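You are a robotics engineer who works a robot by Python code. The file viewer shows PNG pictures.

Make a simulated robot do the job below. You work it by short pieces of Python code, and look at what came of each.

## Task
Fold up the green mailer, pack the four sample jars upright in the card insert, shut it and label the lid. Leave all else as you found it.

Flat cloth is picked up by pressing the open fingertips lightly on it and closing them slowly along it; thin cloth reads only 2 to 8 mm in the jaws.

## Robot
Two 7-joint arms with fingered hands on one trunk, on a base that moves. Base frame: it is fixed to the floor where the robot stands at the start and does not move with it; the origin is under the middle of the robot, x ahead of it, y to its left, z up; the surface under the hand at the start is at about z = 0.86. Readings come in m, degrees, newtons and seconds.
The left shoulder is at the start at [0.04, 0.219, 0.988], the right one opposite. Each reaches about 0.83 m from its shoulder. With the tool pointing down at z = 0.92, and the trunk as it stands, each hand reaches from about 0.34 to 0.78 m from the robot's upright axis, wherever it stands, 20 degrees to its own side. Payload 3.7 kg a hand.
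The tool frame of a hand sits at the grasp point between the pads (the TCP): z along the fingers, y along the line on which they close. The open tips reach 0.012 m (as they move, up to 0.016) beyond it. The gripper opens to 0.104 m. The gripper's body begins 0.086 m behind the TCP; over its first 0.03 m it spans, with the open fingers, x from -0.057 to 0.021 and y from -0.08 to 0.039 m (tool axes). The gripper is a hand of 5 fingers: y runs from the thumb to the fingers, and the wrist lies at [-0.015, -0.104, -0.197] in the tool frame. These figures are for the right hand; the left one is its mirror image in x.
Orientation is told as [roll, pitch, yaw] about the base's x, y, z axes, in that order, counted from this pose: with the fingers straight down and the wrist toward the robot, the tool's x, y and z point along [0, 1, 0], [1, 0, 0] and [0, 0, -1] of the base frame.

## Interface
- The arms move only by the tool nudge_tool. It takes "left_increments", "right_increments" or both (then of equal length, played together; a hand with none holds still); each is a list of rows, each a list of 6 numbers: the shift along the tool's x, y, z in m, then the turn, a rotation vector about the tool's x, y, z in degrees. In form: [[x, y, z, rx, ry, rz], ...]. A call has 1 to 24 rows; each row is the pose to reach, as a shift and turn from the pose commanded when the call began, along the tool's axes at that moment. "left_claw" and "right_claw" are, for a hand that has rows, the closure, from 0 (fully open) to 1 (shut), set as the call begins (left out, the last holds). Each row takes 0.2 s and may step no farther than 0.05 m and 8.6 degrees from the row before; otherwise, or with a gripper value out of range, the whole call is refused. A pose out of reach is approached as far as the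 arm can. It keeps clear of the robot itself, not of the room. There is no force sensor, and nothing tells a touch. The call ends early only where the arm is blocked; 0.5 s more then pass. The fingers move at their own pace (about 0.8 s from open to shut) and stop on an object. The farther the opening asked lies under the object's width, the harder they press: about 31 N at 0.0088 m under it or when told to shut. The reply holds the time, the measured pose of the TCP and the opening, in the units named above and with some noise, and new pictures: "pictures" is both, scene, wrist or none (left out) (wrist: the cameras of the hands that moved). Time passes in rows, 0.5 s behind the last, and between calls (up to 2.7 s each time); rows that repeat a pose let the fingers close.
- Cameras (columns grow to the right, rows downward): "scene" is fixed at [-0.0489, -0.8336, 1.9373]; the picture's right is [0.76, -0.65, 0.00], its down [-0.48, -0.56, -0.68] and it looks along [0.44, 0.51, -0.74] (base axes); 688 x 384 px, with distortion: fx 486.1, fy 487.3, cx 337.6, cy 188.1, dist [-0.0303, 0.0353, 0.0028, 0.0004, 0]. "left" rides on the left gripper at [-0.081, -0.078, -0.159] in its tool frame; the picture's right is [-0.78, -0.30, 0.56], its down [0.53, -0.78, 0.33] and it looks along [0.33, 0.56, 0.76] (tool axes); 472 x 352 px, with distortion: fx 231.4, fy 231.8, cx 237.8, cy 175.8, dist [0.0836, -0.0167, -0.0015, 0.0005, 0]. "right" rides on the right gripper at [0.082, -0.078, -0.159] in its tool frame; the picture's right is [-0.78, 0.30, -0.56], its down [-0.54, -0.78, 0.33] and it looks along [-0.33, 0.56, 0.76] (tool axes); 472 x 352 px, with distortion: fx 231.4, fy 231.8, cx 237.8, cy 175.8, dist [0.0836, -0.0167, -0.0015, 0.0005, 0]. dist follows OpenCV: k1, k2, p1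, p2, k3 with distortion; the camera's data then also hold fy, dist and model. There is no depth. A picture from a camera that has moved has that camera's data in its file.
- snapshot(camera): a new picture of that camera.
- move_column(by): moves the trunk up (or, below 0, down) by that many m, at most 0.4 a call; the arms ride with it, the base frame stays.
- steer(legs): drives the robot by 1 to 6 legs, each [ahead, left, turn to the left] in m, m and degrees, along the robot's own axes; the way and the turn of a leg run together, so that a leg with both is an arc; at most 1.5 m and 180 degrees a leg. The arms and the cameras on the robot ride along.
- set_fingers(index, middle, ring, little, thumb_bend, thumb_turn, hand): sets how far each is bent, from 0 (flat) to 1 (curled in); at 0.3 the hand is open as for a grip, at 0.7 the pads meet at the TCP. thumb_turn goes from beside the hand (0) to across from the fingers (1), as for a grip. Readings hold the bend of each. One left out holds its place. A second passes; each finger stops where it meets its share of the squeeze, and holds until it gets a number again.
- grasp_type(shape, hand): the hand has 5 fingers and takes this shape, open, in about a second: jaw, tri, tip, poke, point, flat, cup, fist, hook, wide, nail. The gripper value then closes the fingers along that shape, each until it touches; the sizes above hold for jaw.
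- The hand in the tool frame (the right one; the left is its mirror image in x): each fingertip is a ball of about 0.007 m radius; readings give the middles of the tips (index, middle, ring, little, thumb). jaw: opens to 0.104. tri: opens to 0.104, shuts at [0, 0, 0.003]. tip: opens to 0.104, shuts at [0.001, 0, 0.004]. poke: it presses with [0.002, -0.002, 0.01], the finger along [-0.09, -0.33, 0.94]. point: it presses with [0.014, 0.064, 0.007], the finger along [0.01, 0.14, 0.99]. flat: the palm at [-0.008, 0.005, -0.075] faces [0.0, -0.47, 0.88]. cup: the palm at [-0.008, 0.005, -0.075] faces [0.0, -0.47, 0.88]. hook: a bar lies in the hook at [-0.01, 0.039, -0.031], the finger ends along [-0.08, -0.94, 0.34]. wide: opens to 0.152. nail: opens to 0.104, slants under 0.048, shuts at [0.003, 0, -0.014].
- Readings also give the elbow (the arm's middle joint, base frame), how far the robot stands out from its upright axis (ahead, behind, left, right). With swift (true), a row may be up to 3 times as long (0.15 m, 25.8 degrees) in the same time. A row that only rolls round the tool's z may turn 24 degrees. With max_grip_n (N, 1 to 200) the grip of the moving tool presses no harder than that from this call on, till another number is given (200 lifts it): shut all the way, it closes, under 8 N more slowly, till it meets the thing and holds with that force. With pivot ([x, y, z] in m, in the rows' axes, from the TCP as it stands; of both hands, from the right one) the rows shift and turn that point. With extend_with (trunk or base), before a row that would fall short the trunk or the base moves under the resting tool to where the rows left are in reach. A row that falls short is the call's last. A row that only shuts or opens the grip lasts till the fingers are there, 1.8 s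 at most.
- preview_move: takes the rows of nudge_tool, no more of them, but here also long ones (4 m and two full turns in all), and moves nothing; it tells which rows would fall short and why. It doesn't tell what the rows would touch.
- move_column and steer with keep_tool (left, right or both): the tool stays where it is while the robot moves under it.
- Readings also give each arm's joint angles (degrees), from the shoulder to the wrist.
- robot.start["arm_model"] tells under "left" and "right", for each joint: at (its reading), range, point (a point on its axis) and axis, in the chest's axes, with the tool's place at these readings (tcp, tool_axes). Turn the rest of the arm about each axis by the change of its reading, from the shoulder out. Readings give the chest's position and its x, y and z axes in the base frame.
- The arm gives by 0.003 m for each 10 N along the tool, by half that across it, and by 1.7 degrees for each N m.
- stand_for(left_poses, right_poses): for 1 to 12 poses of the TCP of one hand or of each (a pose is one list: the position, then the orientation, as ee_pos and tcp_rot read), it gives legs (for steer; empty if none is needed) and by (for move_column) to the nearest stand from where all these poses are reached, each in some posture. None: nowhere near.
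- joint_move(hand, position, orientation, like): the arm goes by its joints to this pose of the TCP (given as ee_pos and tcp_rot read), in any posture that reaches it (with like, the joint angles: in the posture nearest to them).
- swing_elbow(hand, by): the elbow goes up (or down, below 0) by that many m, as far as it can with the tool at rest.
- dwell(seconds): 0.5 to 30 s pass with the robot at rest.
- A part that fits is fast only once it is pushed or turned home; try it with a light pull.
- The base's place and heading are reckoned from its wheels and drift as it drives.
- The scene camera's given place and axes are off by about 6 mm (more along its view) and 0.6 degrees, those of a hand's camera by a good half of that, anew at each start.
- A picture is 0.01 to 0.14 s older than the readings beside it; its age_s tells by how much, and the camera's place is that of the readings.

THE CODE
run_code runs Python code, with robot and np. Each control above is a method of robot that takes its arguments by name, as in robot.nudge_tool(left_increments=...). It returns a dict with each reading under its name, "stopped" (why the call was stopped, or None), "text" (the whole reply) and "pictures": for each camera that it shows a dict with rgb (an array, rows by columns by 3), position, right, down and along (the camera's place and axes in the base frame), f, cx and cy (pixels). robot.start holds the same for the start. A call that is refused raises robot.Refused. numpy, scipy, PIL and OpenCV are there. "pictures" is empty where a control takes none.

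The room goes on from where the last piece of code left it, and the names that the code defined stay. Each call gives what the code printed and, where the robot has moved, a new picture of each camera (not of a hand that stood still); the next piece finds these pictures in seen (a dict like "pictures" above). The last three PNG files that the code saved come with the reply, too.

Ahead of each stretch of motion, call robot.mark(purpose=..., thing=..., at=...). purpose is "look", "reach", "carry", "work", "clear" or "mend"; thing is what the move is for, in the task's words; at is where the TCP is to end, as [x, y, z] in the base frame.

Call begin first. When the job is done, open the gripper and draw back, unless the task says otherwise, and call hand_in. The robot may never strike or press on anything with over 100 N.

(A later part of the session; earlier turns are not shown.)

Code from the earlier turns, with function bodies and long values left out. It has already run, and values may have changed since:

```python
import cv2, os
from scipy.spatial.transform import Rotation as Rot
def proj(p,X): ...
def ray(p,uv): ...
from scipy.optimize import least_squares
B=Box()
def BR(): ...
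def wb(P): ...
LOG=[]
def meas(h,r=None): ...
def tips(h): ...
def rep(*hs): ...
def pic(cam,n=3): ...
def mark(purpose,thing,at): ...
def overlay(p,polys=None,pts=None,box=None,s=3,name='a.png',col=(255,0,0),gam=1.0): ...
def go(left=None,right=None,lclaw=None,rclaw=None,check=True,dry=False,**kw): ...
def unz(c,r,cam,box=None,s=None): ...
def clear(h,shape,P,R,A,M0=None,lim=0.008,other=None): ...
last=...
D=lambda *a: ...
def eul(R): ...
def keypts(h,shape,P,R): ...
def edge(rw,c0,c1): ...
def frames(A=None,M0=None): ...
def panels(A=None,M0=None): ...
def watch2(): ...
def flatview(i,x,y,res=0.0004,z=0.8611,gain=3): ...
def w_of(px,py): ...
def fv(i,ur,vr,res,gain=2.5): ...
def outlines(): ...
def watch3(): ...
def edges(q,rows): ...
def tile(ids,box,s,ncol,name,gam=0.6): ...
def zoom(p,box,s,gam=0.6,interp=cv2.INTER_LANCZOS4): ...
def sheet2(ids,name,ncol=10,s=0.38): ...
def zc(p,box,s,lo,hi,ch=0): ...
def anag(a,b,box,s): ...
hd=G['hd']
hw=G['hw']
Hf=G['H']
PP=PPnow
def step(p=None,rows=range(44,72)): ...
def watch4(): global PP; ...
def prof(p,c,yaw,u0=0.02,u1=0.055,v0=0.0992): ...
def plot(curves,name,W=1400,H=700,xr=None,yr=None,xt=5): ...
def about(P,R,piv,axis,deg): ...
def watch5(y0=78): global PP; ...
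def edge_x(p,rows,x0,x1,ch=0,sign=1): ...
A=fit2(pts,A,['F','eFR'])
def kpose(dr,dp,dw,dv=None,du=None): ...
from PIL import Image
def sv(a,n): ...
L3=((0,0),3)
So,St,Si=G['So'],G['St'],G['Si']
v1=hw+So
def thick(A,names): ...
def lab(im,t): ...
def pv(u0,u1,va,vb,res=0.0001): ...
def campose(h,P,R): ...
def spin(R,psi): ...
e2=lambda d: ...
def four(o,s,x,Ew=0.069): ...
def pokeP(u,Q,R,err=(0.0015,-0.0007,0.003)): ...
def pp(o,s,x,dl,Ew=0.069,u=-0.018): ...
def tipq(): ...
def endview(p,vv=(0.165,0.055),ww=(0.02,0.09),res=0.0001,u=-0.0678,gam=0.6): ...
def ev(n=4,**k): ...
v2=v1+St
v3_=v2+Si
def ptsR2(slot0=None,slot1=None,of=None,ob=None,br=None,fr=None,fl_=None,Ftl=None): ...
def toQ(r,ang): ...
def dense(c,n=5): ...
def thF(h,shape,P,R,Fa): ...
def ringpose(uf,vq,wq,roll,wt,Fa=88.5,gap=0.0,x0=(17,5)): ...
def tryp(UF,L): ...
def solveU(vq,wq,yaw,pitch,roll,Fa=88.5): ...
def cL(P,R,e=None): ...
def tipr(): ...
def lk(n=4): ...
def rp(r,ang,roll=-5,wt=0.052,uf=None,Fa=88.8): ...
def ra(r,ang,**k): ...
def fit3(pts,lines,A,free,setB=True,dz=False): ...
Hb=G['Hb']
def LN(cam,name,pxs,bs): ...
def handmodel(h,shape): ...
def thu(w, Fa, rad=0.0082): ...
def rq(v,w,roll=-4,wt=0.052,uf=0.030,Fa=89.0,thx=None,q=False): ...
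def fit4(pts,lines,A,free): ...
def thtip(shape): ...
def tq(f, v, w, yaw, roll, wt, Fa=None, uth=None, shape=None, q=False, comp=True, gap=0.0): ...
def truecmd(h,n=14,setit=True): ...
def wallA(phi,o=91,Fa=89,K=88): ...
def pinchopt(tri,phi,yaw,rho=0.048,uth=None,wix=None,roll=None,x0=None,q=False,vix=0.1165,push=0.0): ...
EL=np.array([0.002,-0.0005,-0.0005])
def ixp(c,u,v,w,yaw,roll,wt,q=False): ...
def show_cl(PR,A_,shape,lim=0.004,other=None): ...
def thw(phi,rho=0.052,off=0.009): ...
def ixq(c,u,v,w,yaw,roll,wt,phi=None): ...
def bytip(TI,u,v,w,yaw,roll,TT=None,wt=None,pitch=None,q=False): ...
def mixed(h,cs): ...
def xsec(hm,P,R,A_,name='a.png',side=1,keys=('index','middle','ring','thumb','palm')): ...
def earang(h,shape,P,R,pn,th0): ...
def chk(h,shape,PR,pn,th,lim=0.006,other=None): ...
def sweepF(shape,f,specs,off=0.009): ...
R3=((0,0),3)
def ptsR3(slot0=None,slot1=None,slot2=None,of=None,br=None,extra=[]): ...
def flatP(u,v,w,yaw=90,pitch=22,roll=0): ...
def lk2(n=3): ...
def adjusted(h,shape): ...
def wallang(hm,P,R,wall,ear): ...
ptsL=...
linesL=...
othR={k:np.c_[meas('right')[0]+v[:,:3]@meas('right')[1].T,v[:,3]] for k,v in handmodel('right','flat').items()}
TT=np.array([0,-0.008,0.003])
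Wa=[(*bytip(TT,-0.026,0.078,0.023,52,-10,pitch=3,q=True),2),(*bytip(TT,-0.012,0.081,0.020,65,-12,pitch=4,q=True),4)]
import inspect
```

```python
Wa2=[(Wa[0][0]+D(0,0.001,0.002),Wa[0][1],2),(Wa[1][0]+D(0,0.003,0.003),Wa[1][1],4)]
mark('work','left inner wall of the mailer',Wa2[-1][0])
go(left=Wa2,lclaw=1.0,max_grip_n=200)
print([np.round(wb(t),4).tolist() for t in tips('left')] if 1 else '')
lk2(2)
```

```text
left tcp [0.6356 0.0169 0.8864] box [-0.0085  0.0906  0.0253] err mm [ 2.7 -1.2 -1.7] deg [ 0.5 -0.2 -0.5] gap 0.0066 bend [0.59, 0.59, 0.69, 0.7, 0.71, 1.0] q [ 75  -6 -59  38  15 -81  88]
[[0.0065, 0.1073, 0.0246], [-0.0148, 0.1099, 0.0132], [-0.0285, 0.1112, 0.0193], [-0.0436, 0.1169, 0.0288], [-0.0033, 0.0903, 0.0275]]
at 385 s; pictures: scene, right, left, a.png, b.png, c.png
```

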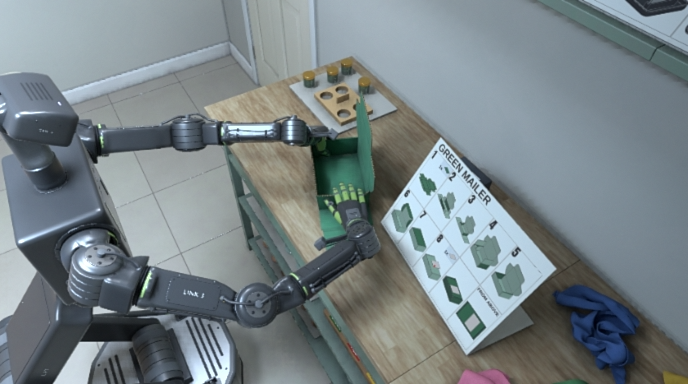

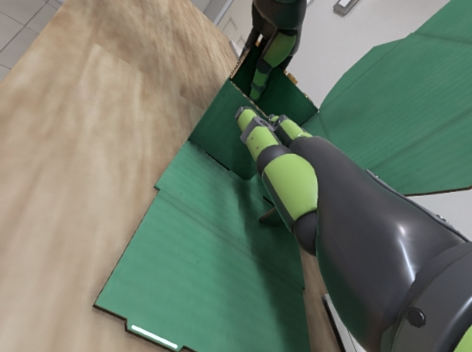

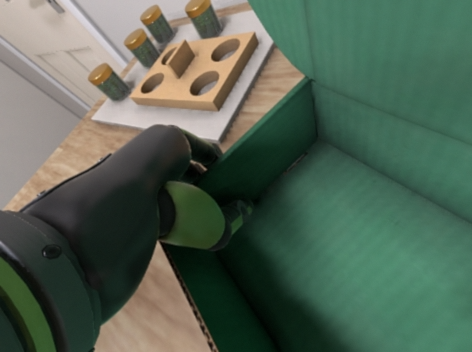

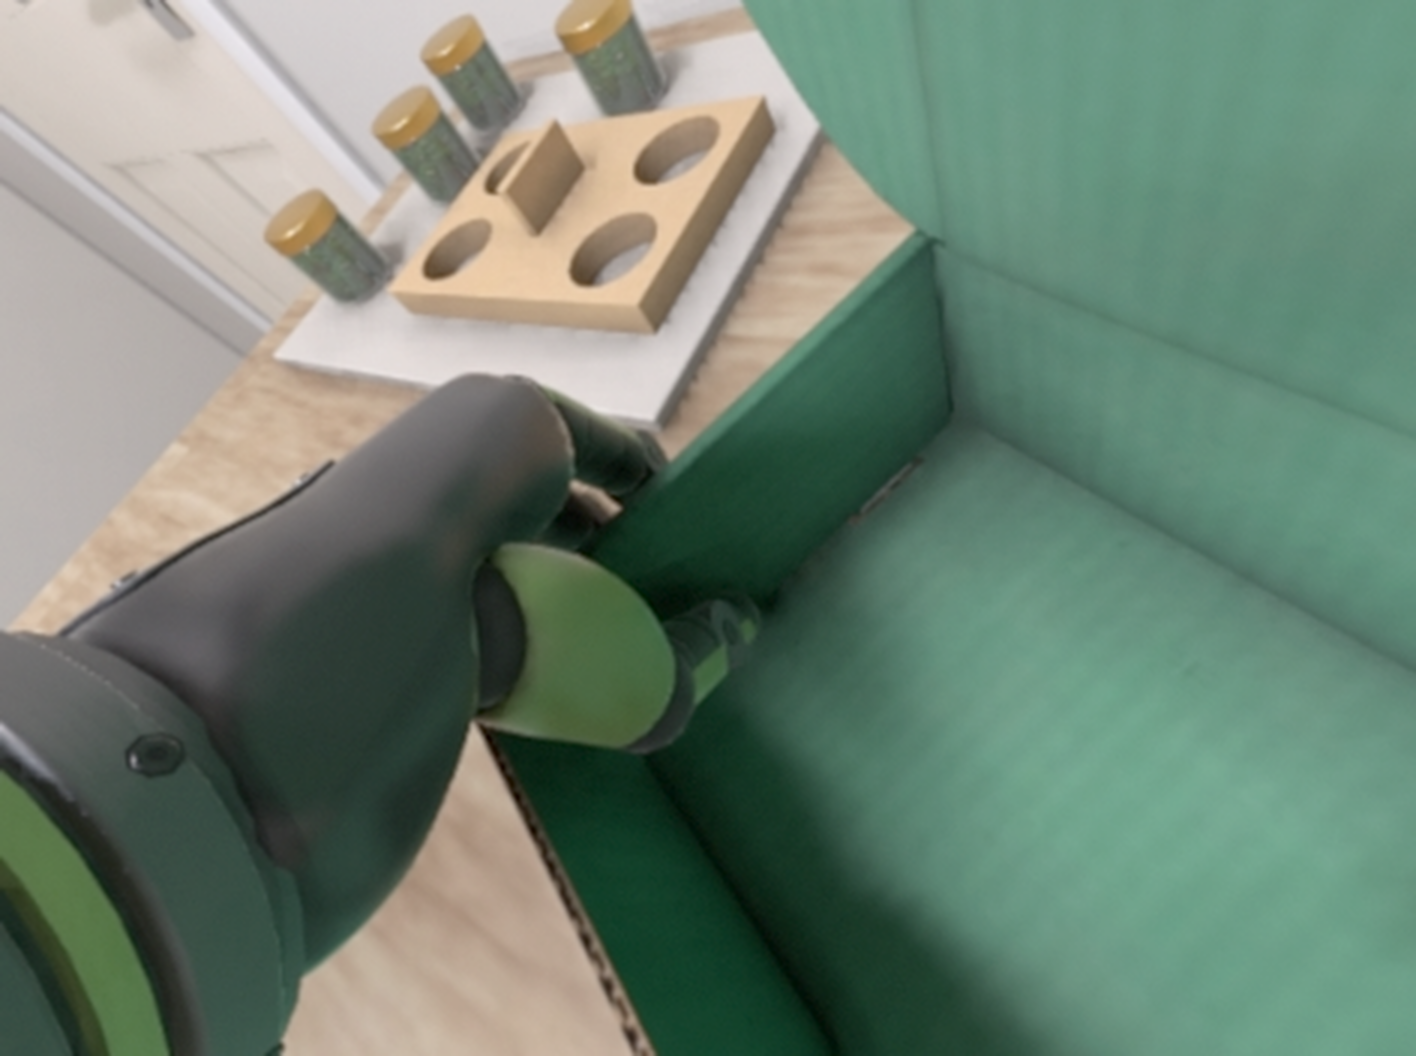

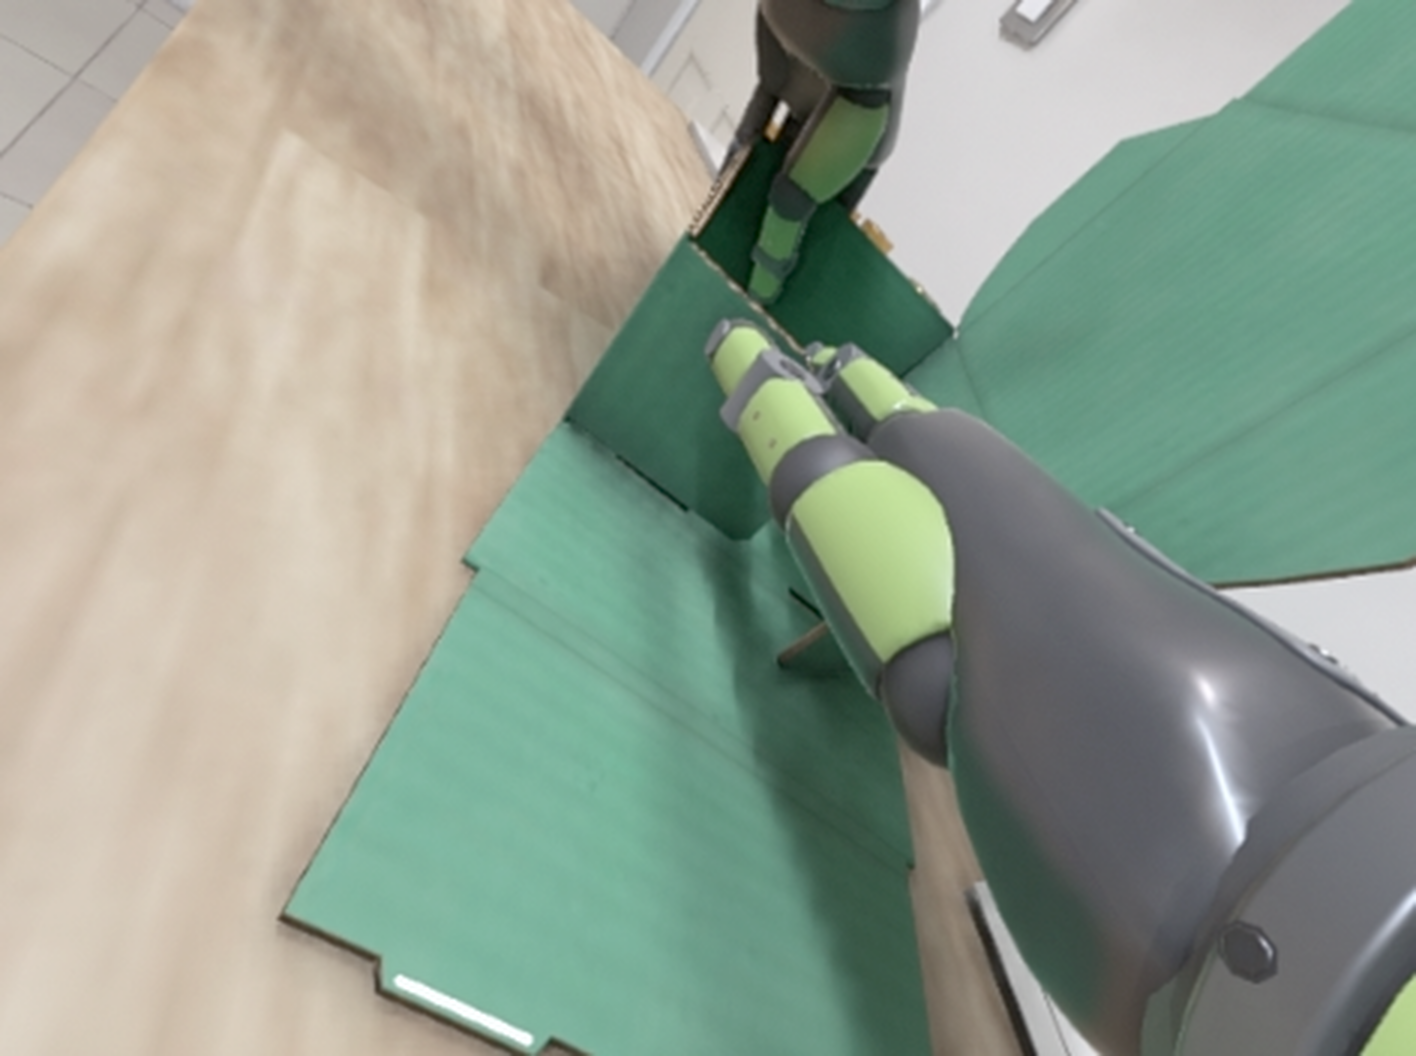

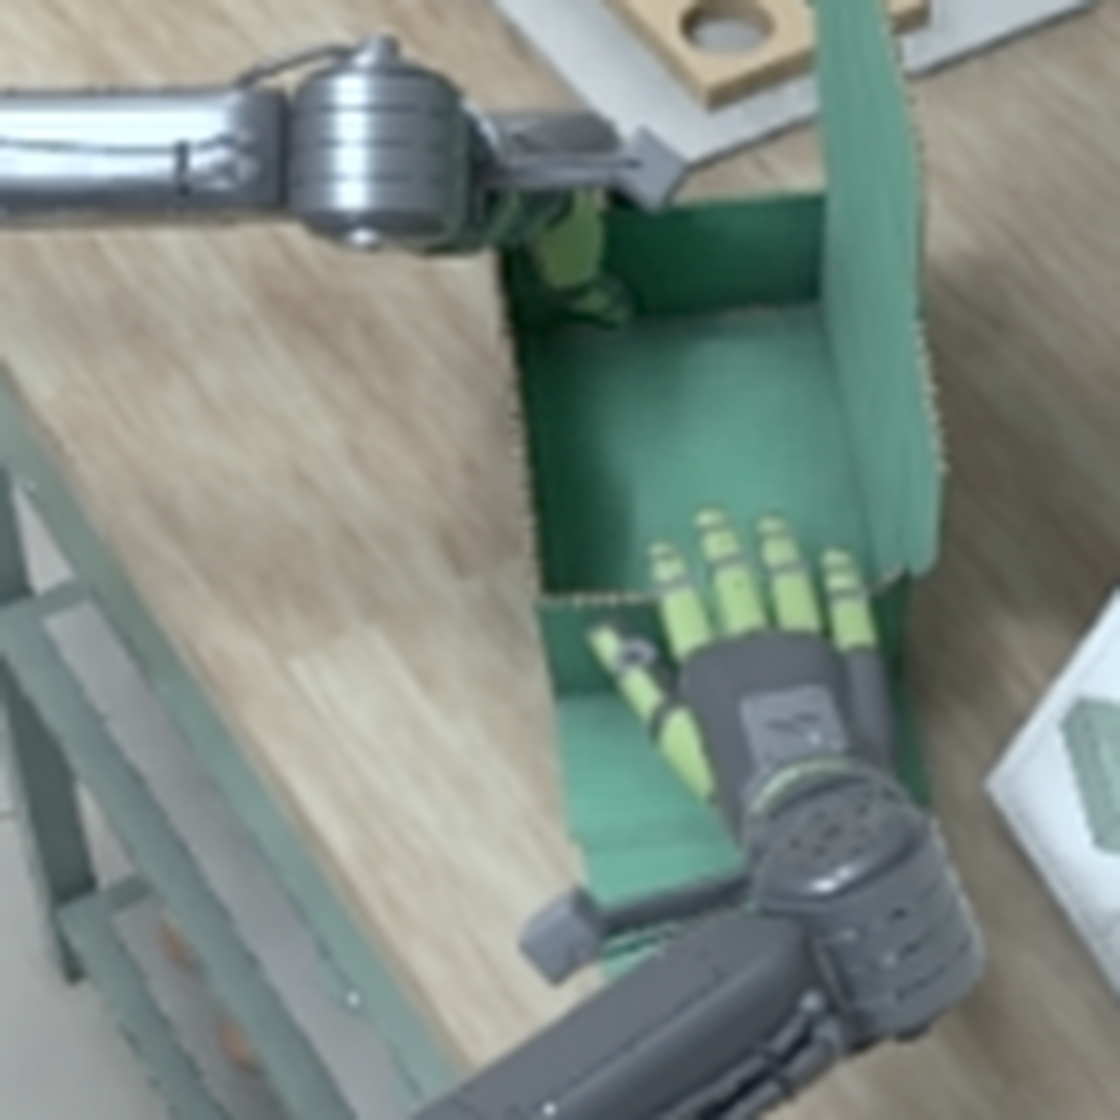

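```python
PP['left']=pic('left',8)
sv(zoom(PP['left'],(250,100,340,210),11,0.6),'a.png')
sv(zoom(PP['left'],(200,160,290,270),11,0.45),'b.png')
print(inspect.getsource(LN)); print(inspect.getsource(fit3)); print(ptsR3); print(L3,R3)
```

```text
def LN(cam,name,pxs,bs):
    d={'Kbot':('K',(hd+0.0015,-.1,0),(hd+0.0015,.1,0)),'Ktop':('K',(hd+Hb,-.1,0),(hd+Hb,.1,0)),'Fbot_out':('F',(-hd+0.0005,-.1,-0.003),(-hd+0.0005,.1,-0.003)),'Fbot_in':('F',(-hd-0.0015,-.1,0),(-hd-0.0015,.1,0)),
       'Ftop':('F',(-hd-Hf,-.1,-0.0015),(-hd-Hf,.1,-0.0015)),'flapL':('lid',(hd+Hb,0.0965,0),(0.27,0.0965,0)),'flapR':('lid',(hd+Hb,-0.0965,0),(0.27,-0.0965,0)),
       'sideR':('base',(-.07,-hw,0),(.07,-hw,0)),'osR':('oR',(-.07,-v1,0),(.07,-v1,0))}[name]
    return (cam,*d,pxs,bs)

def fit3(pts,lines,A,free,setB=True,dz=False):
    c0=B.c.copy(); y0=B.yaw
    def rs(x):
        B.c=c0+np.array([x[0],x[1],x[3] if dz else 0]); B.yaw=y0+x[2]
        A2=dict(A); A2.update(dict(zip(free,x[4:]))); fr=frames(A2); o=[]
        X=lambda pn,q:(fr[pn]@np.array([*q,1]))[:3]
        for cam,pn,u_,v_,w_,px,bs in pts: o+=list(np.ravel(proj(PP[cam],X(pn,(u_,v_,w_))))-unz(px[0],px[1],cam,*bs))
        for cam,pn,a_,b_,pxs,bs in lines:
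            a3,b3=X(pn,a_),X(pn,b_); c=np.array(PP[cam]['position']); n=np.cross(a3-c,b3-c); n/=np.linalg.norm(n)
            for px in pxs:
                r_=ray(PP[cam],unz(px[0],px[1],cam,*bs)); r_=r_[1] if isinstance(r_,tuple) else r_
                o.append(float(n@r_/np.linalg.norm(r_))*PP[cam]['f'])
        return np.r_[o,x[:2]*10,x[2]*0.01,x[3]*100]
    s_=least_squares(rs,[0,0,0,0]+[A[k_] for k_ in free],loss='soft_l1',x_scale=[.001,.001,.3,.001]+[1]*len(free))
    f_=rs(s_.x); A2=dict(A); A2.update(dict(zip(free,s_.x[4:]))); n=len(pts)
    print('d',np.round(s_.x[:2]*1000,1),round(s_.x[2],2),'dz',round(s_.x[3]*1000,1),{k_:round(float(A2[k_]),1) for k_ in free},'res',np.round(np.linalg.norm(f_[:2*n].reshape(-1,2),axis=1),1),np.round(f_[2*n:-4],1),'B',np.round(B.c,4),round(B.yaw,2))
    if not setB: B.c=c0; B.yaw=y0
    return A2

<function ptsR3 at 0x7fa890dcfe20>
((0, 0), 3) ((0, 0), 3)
at 385 s; pictures: a.png, b.png
```

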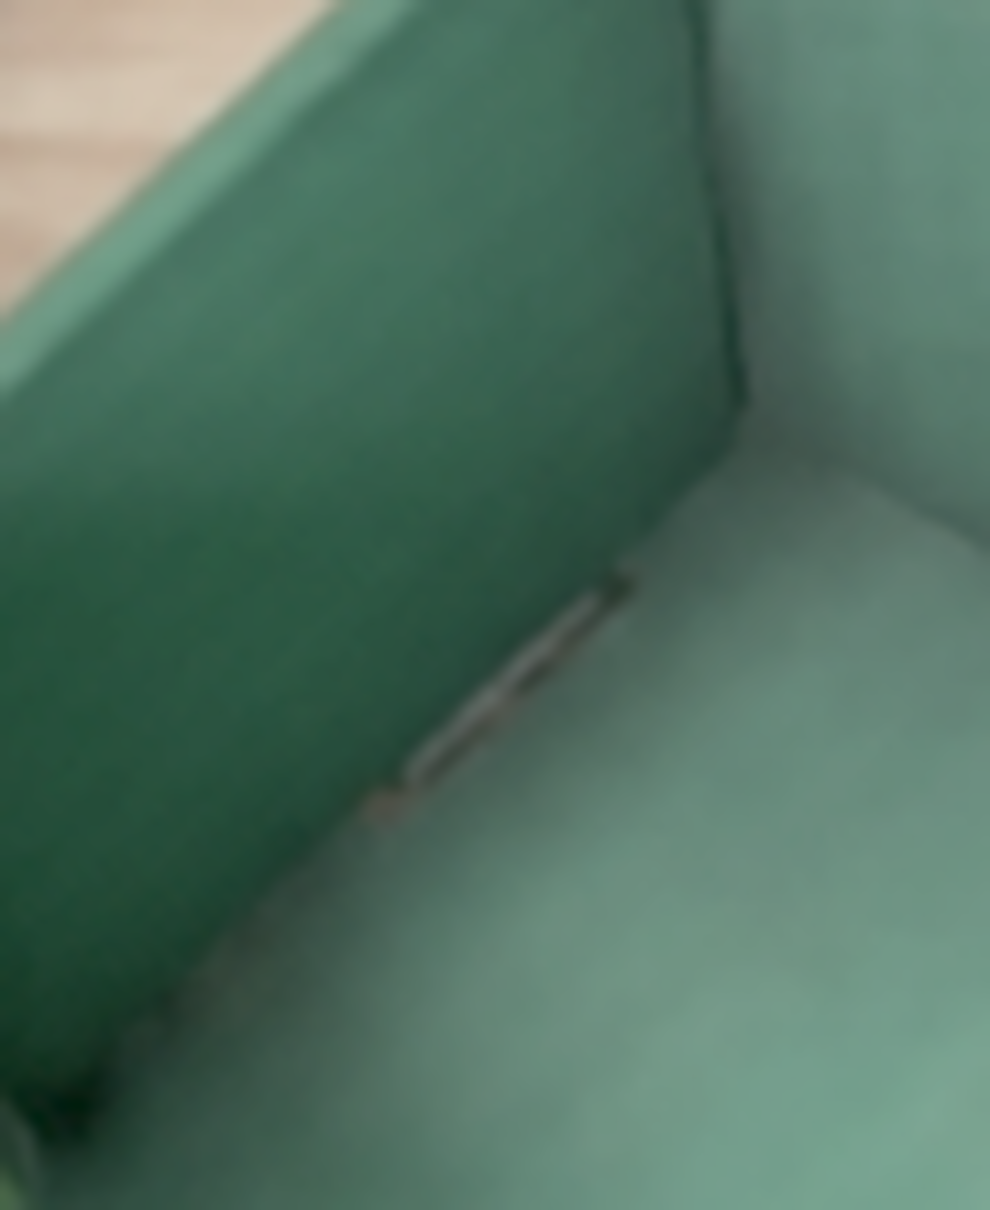

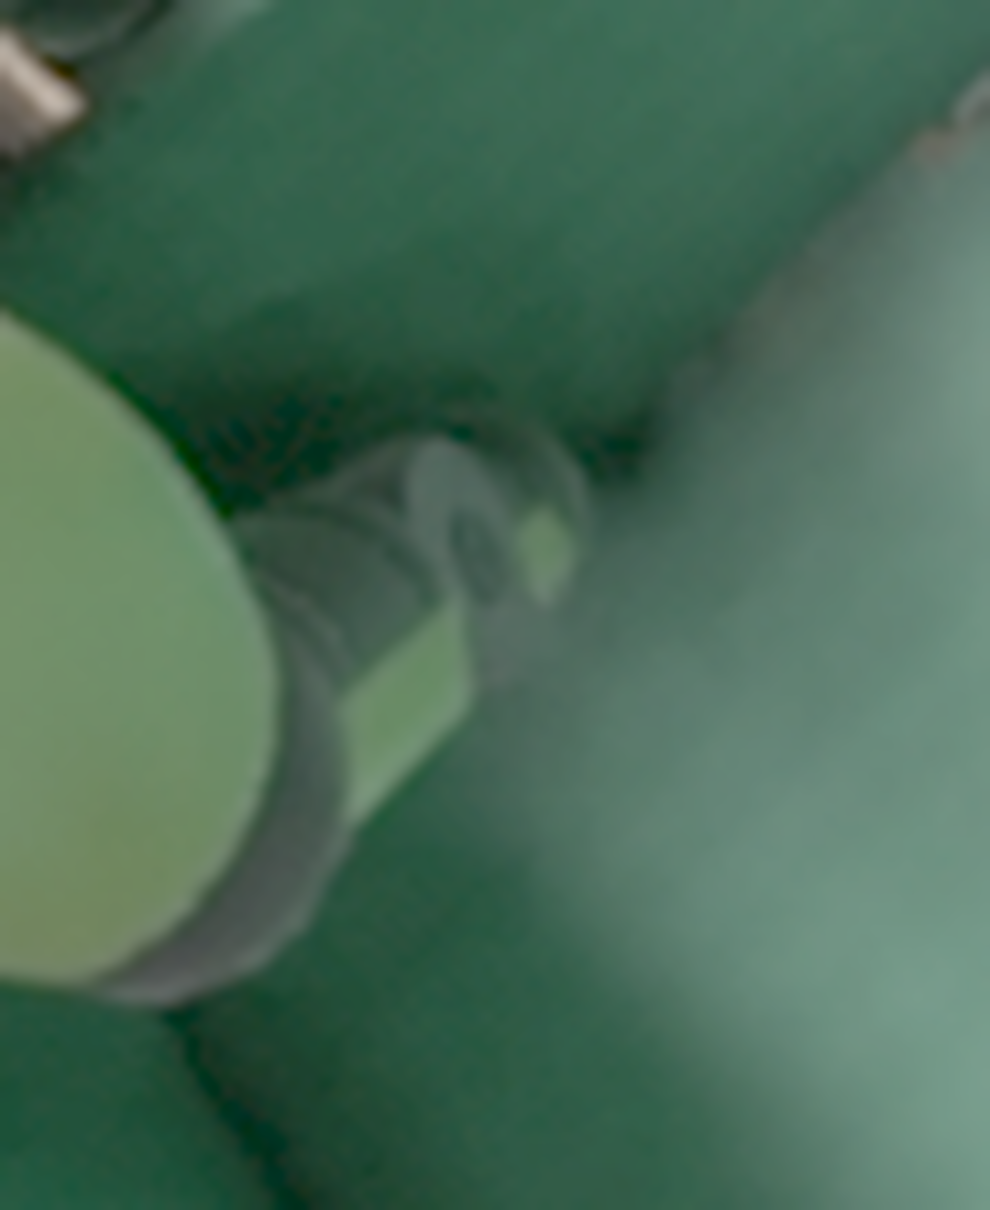

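```python
print(last['text'][:600])
PP['right']=pic('right',6)
sv(zoom(PP['left'],(0,0,472,352),3,0.7),'a.png'); sv(zoom(PP['right'],(0,0,472,352),3,0.7),'b.png')
```

```text
clock: 385.1
left_ee_pos: [0.6356, 0.0169, 0.8864]
left_tcp_rot: [-12.0, -4.5, 35.7]
left_finger_gap: 0.0066
left_shape: jaw
left_bend: [0.59, 0.59, 0.69, 0.7, 0.71, 1.0]
left_fingertips: [[-0.0057, 0.0214, 0.0037], [0.0164, 0.0137, 0.01], [0.0277, 0.0094, 0.001], [0.0414, 0.0088, -0.0117], [-0.0052, 0.0021, -0.001]]
left_joint angles: [74.8, -5.6, -58.8, 38.1, 14.7, -80.8, 87.6]
left_elbow: [0.2936, 0.2, 1.0457]
right_ee_pos: [0.5154, -0.2039, 0.8571]
right_tcp_rot: [-1.9, -22.8, 60.6]
right_finger_gap: 0.0961
right_shape: flat
right_bend: [0.03, 0.0, 0.0, 0.0, 0.32, 0.0]
right_fingertips: [[
at 385 s; pictures: a.png, b.png
```

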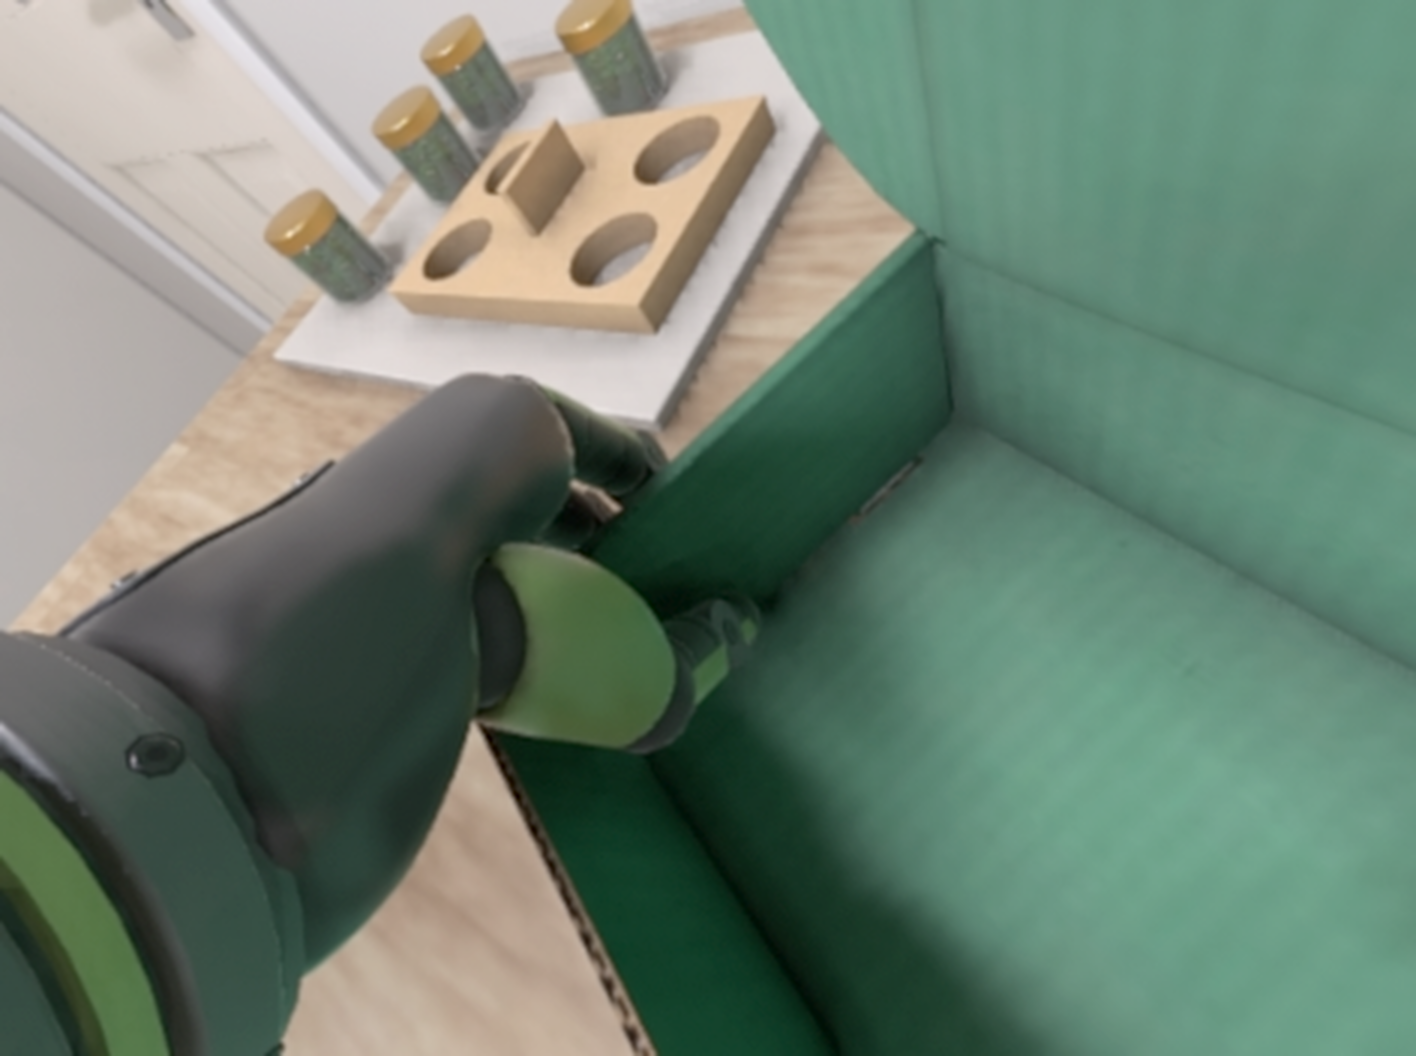

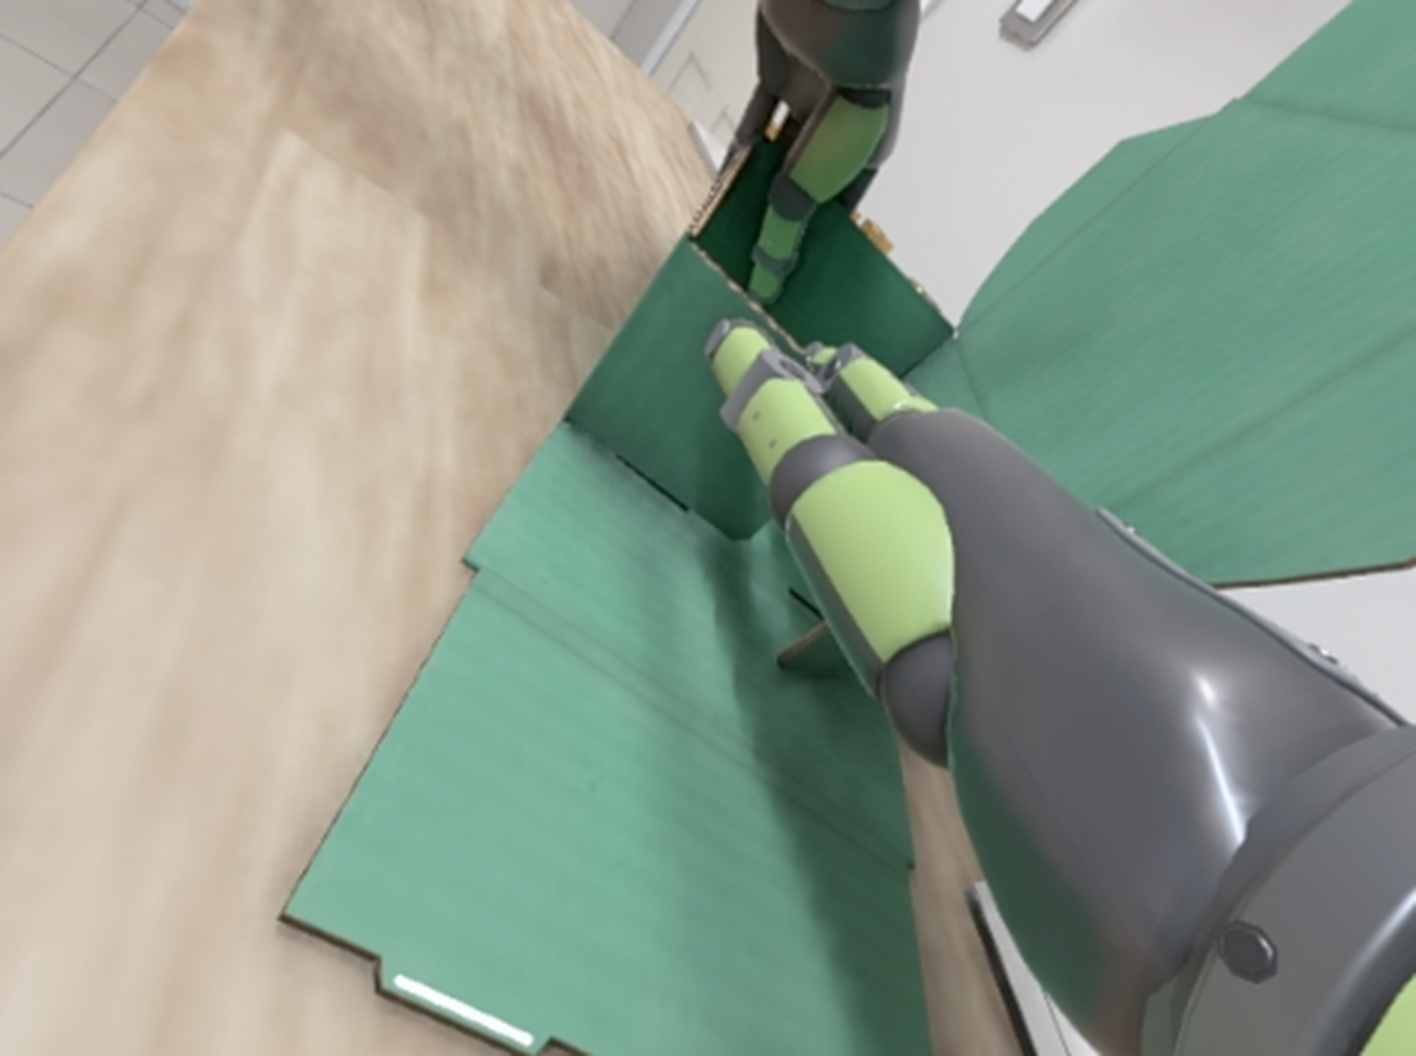

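```python
A.update(oL=90,sL=90,iL=90,F=90,K=90,eFR=92,eKR=70)
pts=ptsR3(slot0=(618,457),slot1=(688,510),slot2=(792,592),of=(464,560))+[('right','oR',0.0722,-hw-So,0,(913,866),R3),('right','iR',-0.0652,-v3_,0,(283,913),R3),
 ('left','base',0.053,0.0989,0,(922,462),L3),('left','base',0.023,0.0989,0,(852,526),L3)]
lines=[LN('left','Kbot',[(1000,437),(1200,552),(1400,661)],L3),LN('left','Ktop',[(1000,274),(1200,353),(1400,427)],L3),LN('left','Fbot_in',[(660,775),(740,905),(825,1040)],L3),LN('left','Ftop',[(500,765),(570,905),(640,1045)],L3)]
A=fit4(pts,lines,A,['F','K'])
overlay(PP['left'],thick(A,['oL','sL','iL','K','F']),box=(150,50,400,300),s=5,name='a.png',gam=0.6)
print([np.round(wb(t),4).tolist() for t in tips('left')]); print([np.round(wb(t),4).tolist() for t in tips('right')])
```

```text
d [  5.4 -11.4] -5.1 dz 2.4 {'F': 82.4, 'K': 86.0} res [1.8 0.5 0.9 2.8 2.2 0.3 6.3 6.9] [ 5.1  3.9  3.6  1.3 -0.1 -0.8 -0.8 -1.8 -2.  -1.2 -0.1  1.2] B [ 0.6049 -0.0781  0.8635] -33.87
[[-0.014, 0.1139, 0.0246], [-0.0354, 0.1146, 0.0132], [-0.0492, 0.1146, 0.0193], [-0.0647, 0.1189, 0.0288], [-0.0222, 0.0961, 0.0275]]
[[-0.0218, -0.077, 0.0537], [-0.0011, -0.0636, 0.0549], [0.0217, -0.0721, 0.0557], [0.0452, -0.0951, 0.0596], [-0.0498, -0.1222, 0.0607]]
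at 385 s; pictures: a.png
```

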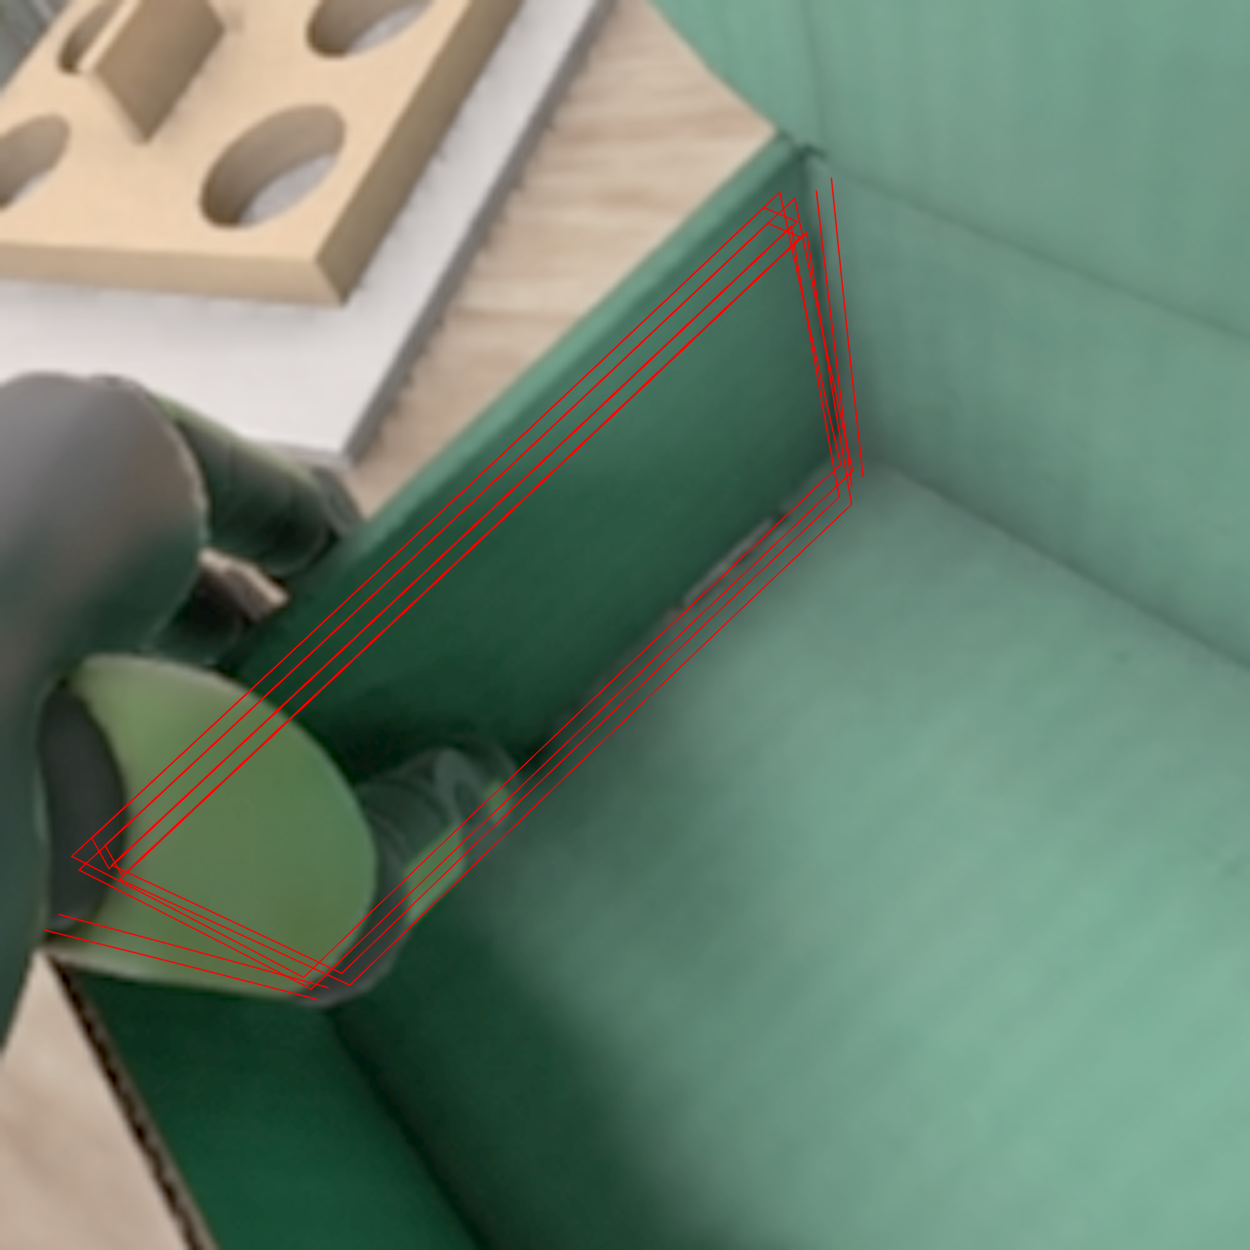

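```python
c0=B.c.copy(); y0=B.yaw
ptsL=[('left','base',0.053,0.0989,0,(922,462),L3),('left','base',0.023,0.0989,0,(852,526),L3),('left','sL',0.0678,v1,-0.003,(921,231),L3),('left','K',hd+Hb,0.0965,0,(943,243),L3)]
A2=fit3(ptsL,lines,A,['F','K'],setB=False,dz=True)
A3=fit3(pts[:6],[],A,[],setB=False,dz=True)
# 6-dof fit with both
def fit6(pts,lines,A,free,pr=True):
    def rs(x):
        A2=dict(A); A2.update(dict(zip(free,x[6:]))); fr=frames(A2); o=[]
        Rx=Rot.from_rotvec(BR()@x[3:6],degrees=True).as_matrix(); c=B.c
        X=lambda pn,q:Rx@((fr[pn]@np.array([*q,1]))[:3]-c)+c+BR()@x[:3]
        for cam,pn,u_,v_,w_,px,bs in pts: o+=list(np.ravel(proj(PP[cam],X(pn,(u_,v_,w_))))-unz(px[0],px[1],cam,*bs))
        for cam,pn,a_,b_,pxs,bs in lines:
            a3,b3=X(pn,a_),X(pn,b_); cc=np.array(PP[cam]['position']); n=np.cross(a3-cc,b3-cc); n/=np.linalg.norm(n)
            for px in pxs:
                r_=ray(PP[cam],unz(px[0],px[1],cam,*bs)); r_=r_[1] if isinstance(r_,tuple) else r_
                o.append(float(n@r_/np.linalg.norm(r_))*PP[cam]['f'])
        return np.r_[o,x[:3]*10,x[3:6]*0.02]
    s_=least_squares(rs,[0]*6+[A[k] for k in free],loss='soft_l1',x_scale=[.001]*3+[.3]*3+[1]*len(free)); f_=s_.fun; n=len(pts)
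    if pr: print('d(uvw)',np.round(s_.x[:3]*1000,1),'rot',np.round(s_.x[3:6],2),dict(zip(free,np.round(s_.x[6:],1))),np.round(np.linalg.norm(f_[:2*n].reshape(-1,2),axis=1),1),np.round(f_[2*n:-6],1))
    return s_.x
x=fit6(pts[:3]+ptsL,lines,A,['F','K'])
x=fit6(ptsL,lines,A,['F','K'])
x=fit6(pts[:6]+ptsL,lines,A,['F','K','oR'])
```

```text
d [0.3 1.1] -1.16 dz 10.9 {'F': 85.6, 'K': 91.3} res [3.8 2.7 5.1 2.6] [ 0.2 -0.2  0.3 -0.1 -0.6 -0.6 -0.  -0.   0.6 -2.1 -0.1  1.9] B [ 0.6052 -0.0769  0.872 ] -35.03
d [ 1.2 -0.2] -0.22 dz 0.6 {} res [1.  1.2 1.4 1.5 0.5 0.1] [] B [ 0.6061 -0.0783  0.8617] -34.09
d(uvw) [0.5 0.4 7.8] rot [ 3.43 -0.37  0.34] {'F': np.float64(86.0), 'K': np.float64(90.9)} [0.5 1.1 0.4 2.5 0.9 5.3 1.9] [ 0.4  0.2  0.7 -0.6 -0.3  0.4  1.9  0.1 -0.8  0.2 -0.1 -0.1]
d(uvw) [1.5 1.3 9.2] rot [2.33 2.06 0.47] {'F': np.float64(84.2), 'K': np.float64(92.5)} [2.2 1.4 3.1 3. ] [ 1.2  0.4  0.5  0.  -0.4 -0.2  1.7  0.1 -0.7 -0.1 -0.1  0.2]
d(uvw) [0.5 1.1 7.3] rot [ 3.45 -0.31  0.03] {'F': np.float64(85.5), 'K': np.float64(90.9), 'oR': np.float64(2.7)} [1.2 0.4 1.1 1.  1.2 0.8 2.8 1.3 4.7 2. ] [ 0.2  0.3  1.1 -0.8 -0.2  0.7  1.3 -0.3 -1.   0.  -0.1  0.1]
at 385 s; pictures: none, as the robot has not moved
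```

```python
B.c=np.array([0.6056,-0.0775,0.8611]); B.yaw=-33.9; A.update(F=85.5,K=91)
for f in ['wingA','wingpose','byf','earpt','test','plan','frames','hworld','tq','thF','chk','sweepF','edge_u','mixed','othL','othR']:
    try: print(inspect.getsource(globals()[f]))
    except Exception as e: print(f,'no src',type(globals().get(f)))
print(type(LOG),len(LOG)); print(LOG[0].keys() if isinstance(LOG,list) and isinstance(LOG[0],dict) else (type(LOG[0]),[type(x) for x in LOG[0]]) if isinstance(LOG,list) else list(LOG)[:5])
```

```text
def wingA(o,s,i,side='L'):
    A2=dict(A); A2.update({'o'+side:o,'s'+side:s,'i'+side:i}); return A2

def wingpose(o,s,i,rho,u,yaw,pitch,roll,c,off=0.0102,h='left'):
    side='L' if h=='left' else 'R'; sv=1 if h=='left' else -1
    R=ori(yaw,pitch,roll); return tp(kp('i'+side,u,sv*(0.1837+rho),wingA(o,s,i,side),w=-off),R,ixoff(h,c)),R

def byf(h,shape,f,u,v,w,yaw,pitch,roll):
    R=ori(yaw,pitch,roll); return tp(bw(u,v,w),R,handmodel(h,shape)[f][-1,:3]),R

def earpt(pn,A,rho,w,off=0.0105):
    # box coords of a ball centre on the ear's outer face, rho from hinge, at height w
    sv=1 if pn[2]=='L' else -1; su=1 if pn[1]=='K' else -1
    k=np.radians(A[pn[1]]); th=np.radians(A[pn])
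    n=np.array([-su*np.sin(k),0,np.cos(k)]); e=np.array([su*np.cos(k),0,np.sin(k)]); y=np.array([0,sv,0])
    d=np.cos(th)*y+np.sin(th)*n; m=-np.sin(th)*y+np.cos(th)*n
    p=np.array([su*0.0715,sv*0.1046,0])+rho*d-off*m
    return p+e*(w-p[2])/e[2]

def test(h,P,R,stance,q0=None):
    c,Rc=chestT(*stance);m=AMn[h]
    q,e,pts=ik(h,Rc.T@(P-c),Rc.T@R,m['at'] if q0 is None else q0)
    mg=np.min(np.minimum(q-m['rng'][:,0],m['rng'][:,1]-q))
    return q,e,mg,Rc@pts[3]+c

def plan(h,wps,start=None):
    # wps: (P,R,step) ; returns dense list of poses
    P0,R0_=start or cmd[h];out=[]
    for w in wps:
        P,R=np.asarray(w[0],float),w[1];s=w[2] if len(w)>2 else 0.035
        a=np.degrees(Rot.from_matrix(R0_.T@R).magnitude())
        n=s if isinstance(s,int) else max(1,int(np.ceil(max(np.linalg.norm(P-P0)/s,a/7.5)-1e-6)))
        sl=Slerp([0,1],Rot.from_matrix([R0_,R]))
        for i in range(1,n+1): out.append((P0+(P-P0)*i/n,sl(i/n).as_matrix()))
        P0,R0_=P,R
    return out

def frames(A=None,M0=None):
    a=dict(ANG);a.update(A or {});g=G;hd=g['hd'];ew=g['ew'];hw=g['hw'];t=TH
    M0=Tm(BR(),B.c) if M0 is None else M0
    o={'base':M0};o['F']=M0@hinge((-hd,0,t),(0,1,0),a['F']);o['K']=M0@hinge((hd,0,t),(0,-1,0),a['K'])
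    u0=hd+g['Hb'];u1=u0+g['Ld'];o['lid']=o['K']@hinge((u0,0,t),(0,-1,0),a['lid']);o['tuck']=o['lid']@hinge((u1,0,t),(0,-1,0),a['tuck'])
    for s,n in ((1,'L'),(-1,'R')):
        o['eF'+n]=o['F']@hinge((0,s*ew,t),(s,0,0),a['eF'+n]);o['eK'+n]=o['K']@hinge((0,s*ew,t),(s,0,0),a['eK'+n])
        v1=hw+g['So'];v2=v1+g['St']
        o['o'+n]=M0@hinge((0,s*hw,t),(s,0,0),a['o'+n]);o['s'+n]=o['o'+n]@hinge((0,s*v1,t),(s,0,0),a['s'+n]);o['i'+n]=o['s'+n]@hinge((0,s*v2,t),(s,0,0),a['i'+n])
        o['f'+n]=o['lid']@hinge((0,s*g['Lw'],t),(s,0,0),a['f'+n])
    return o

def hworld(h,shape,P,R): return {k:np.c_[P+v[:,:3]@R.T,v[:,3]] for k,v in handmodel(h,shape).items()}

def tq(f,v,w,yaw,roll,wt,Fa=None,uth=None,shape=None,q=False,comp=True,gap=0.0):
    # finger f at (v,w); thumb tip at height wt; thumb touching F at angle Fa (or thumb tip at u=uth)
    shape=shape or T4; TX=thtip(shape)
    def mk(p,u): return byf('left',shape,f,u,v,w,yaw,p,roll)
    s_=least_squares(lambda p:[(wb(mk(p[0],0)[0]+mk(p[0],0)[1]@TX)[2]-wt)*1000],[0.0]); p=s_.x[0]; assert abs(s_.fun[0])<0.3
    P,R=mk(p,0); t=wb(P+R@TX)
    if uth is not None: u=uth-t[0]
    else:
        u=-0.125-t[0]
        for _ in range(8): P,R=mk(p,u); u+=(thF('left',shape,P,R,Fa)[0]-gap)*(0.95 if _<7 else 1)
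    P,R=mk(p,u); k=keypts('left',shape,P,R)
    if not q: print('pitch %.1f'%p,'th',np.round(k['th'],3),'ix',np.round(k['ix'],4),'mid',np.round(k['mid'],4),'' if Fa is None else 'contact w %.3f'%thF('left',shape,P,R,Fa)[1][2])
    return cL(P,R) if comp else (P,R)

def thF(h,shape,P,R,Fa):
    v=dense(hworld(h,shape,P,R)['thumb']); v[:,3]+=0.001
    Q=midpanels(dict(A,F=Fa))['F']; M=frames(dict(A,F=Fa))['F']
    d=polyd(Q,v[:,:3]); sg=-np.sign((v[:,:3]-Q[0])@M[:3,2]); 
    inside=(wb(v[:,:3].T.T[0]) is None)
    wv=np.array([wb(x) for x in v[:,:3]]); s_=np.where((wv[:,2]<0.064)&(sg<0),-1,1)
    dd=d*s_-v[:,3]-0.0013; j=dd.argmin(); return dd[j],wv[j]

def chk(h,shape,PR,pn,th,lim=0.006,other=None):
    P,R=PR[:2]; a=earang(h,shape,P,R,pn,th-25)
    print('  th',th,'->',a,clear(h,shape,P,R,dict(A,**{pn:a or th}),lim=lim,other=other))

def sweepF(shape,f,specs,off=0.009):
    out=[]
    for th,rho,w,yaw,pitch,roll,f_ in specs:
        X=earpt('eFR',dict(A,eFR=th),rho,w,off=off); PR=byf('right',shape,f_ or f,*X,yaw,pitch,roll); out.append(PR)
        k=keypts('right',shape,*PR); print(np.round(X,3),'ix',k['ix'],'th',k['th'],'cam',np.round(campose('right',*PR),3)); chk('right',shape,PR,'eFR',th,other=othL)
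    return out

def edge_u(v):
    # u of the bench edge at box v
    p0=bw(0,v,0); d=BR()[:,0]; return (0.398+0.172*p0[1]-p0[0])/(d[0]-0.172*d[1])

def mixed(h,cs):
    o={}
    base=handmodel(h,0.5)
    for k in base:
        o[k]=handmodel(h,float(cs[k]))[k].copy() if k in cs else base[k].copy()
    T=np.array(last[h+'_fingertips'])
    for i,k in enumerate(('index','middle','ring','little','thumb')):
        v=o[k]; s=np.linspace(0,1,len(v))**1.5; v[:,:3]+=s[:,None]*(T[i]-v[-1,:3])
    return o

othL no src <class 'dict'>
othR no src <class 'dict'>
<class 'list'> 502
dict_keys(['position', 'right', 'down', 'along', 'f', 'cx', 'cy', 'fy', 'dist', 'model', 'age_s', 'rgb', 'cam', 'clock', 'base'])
at 385 s; pictures: none, as the robot has not moved
```

```python
sc=[p for p in LOG if p['cam']=='scene']; print([round(p['clock']) for p in sc])
def montage(ps,box,s=2,cols=6,name='a.png'):
    ims=[]
    for p in ps:
        im=np.ascontiguousarray(zoom(p,box,s,0.7)); im=np.array(im); cv2.putText(im,'%d'%p['clock'],(4,18),cv2.FONT_HERSHEY_SIMPLEX,0.6,(255,0,0),2); ims.append(im)
    while len(ims)%cols: ims.append(np.zeros_like(ims[0]))
    Image.fromarray(np.vstack([np.hstack(ims[i:i+cols]) for i in range(0,len(ims),cols)])).save(name)
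seen_=set(); u=[]
for p in sc:
    k=round(p['clock'])
    if k not in seen_: seen_.add(k); u.append(p)
print(len(u))
sel=[p for p in u if 130<p['clock']<300]
montage(sel[:30],(210,110,350,240),2,6,'a.png'); montage(sel[30:60],(210,110,350,240),2,6,'b.png')
```

```text
[0, 4, 10, 20, 22, 25, 26, 26, 29, 34, 36, 39, 42, 48, 48, 52, 56, 64, 68, 69, 74, 74, 86, 92, 101, 108, 114, 125, 127, 129, 133, 138, 142, 145, 148, 150, 150, 153, 154, 155, 158, 159, 160, 164, 166, 168, 168, 168, 169, 169, 172, 172, 173, 173, 173, 173, 175, 175, 176, 176, 177, 177, 180, 180, 182, 183, 188, 190, 192, 193, 193, 194, 194, 195, 195, 196, 196, 197, 198, 199, 203, 205, 205, 205, 206, 206, 207, 208, 211, 216, 218, 218, 218, 223, 229, 234, 234, 236, 238, 239, 241, 242, 244, 245, 247, 247, 249, 250, 251, 251, 253, 255, 257, 260, 261, 261, 262, 262, 264, 266, 268, 270, 272, 274, 275, 277, 278, 280, 280, 282, 304, 306, 308, 310, 311, 312, 312, 314, 316, 318, 318, 322, 326, 330, 333, 337, 343, 343, 345, 349, 354, 354, 360, 362, 363, 365, 368, 370, 370, 374, 380, 382, 383, 383, 385]
129
at 385 s; pictures: a.png, b.png
```

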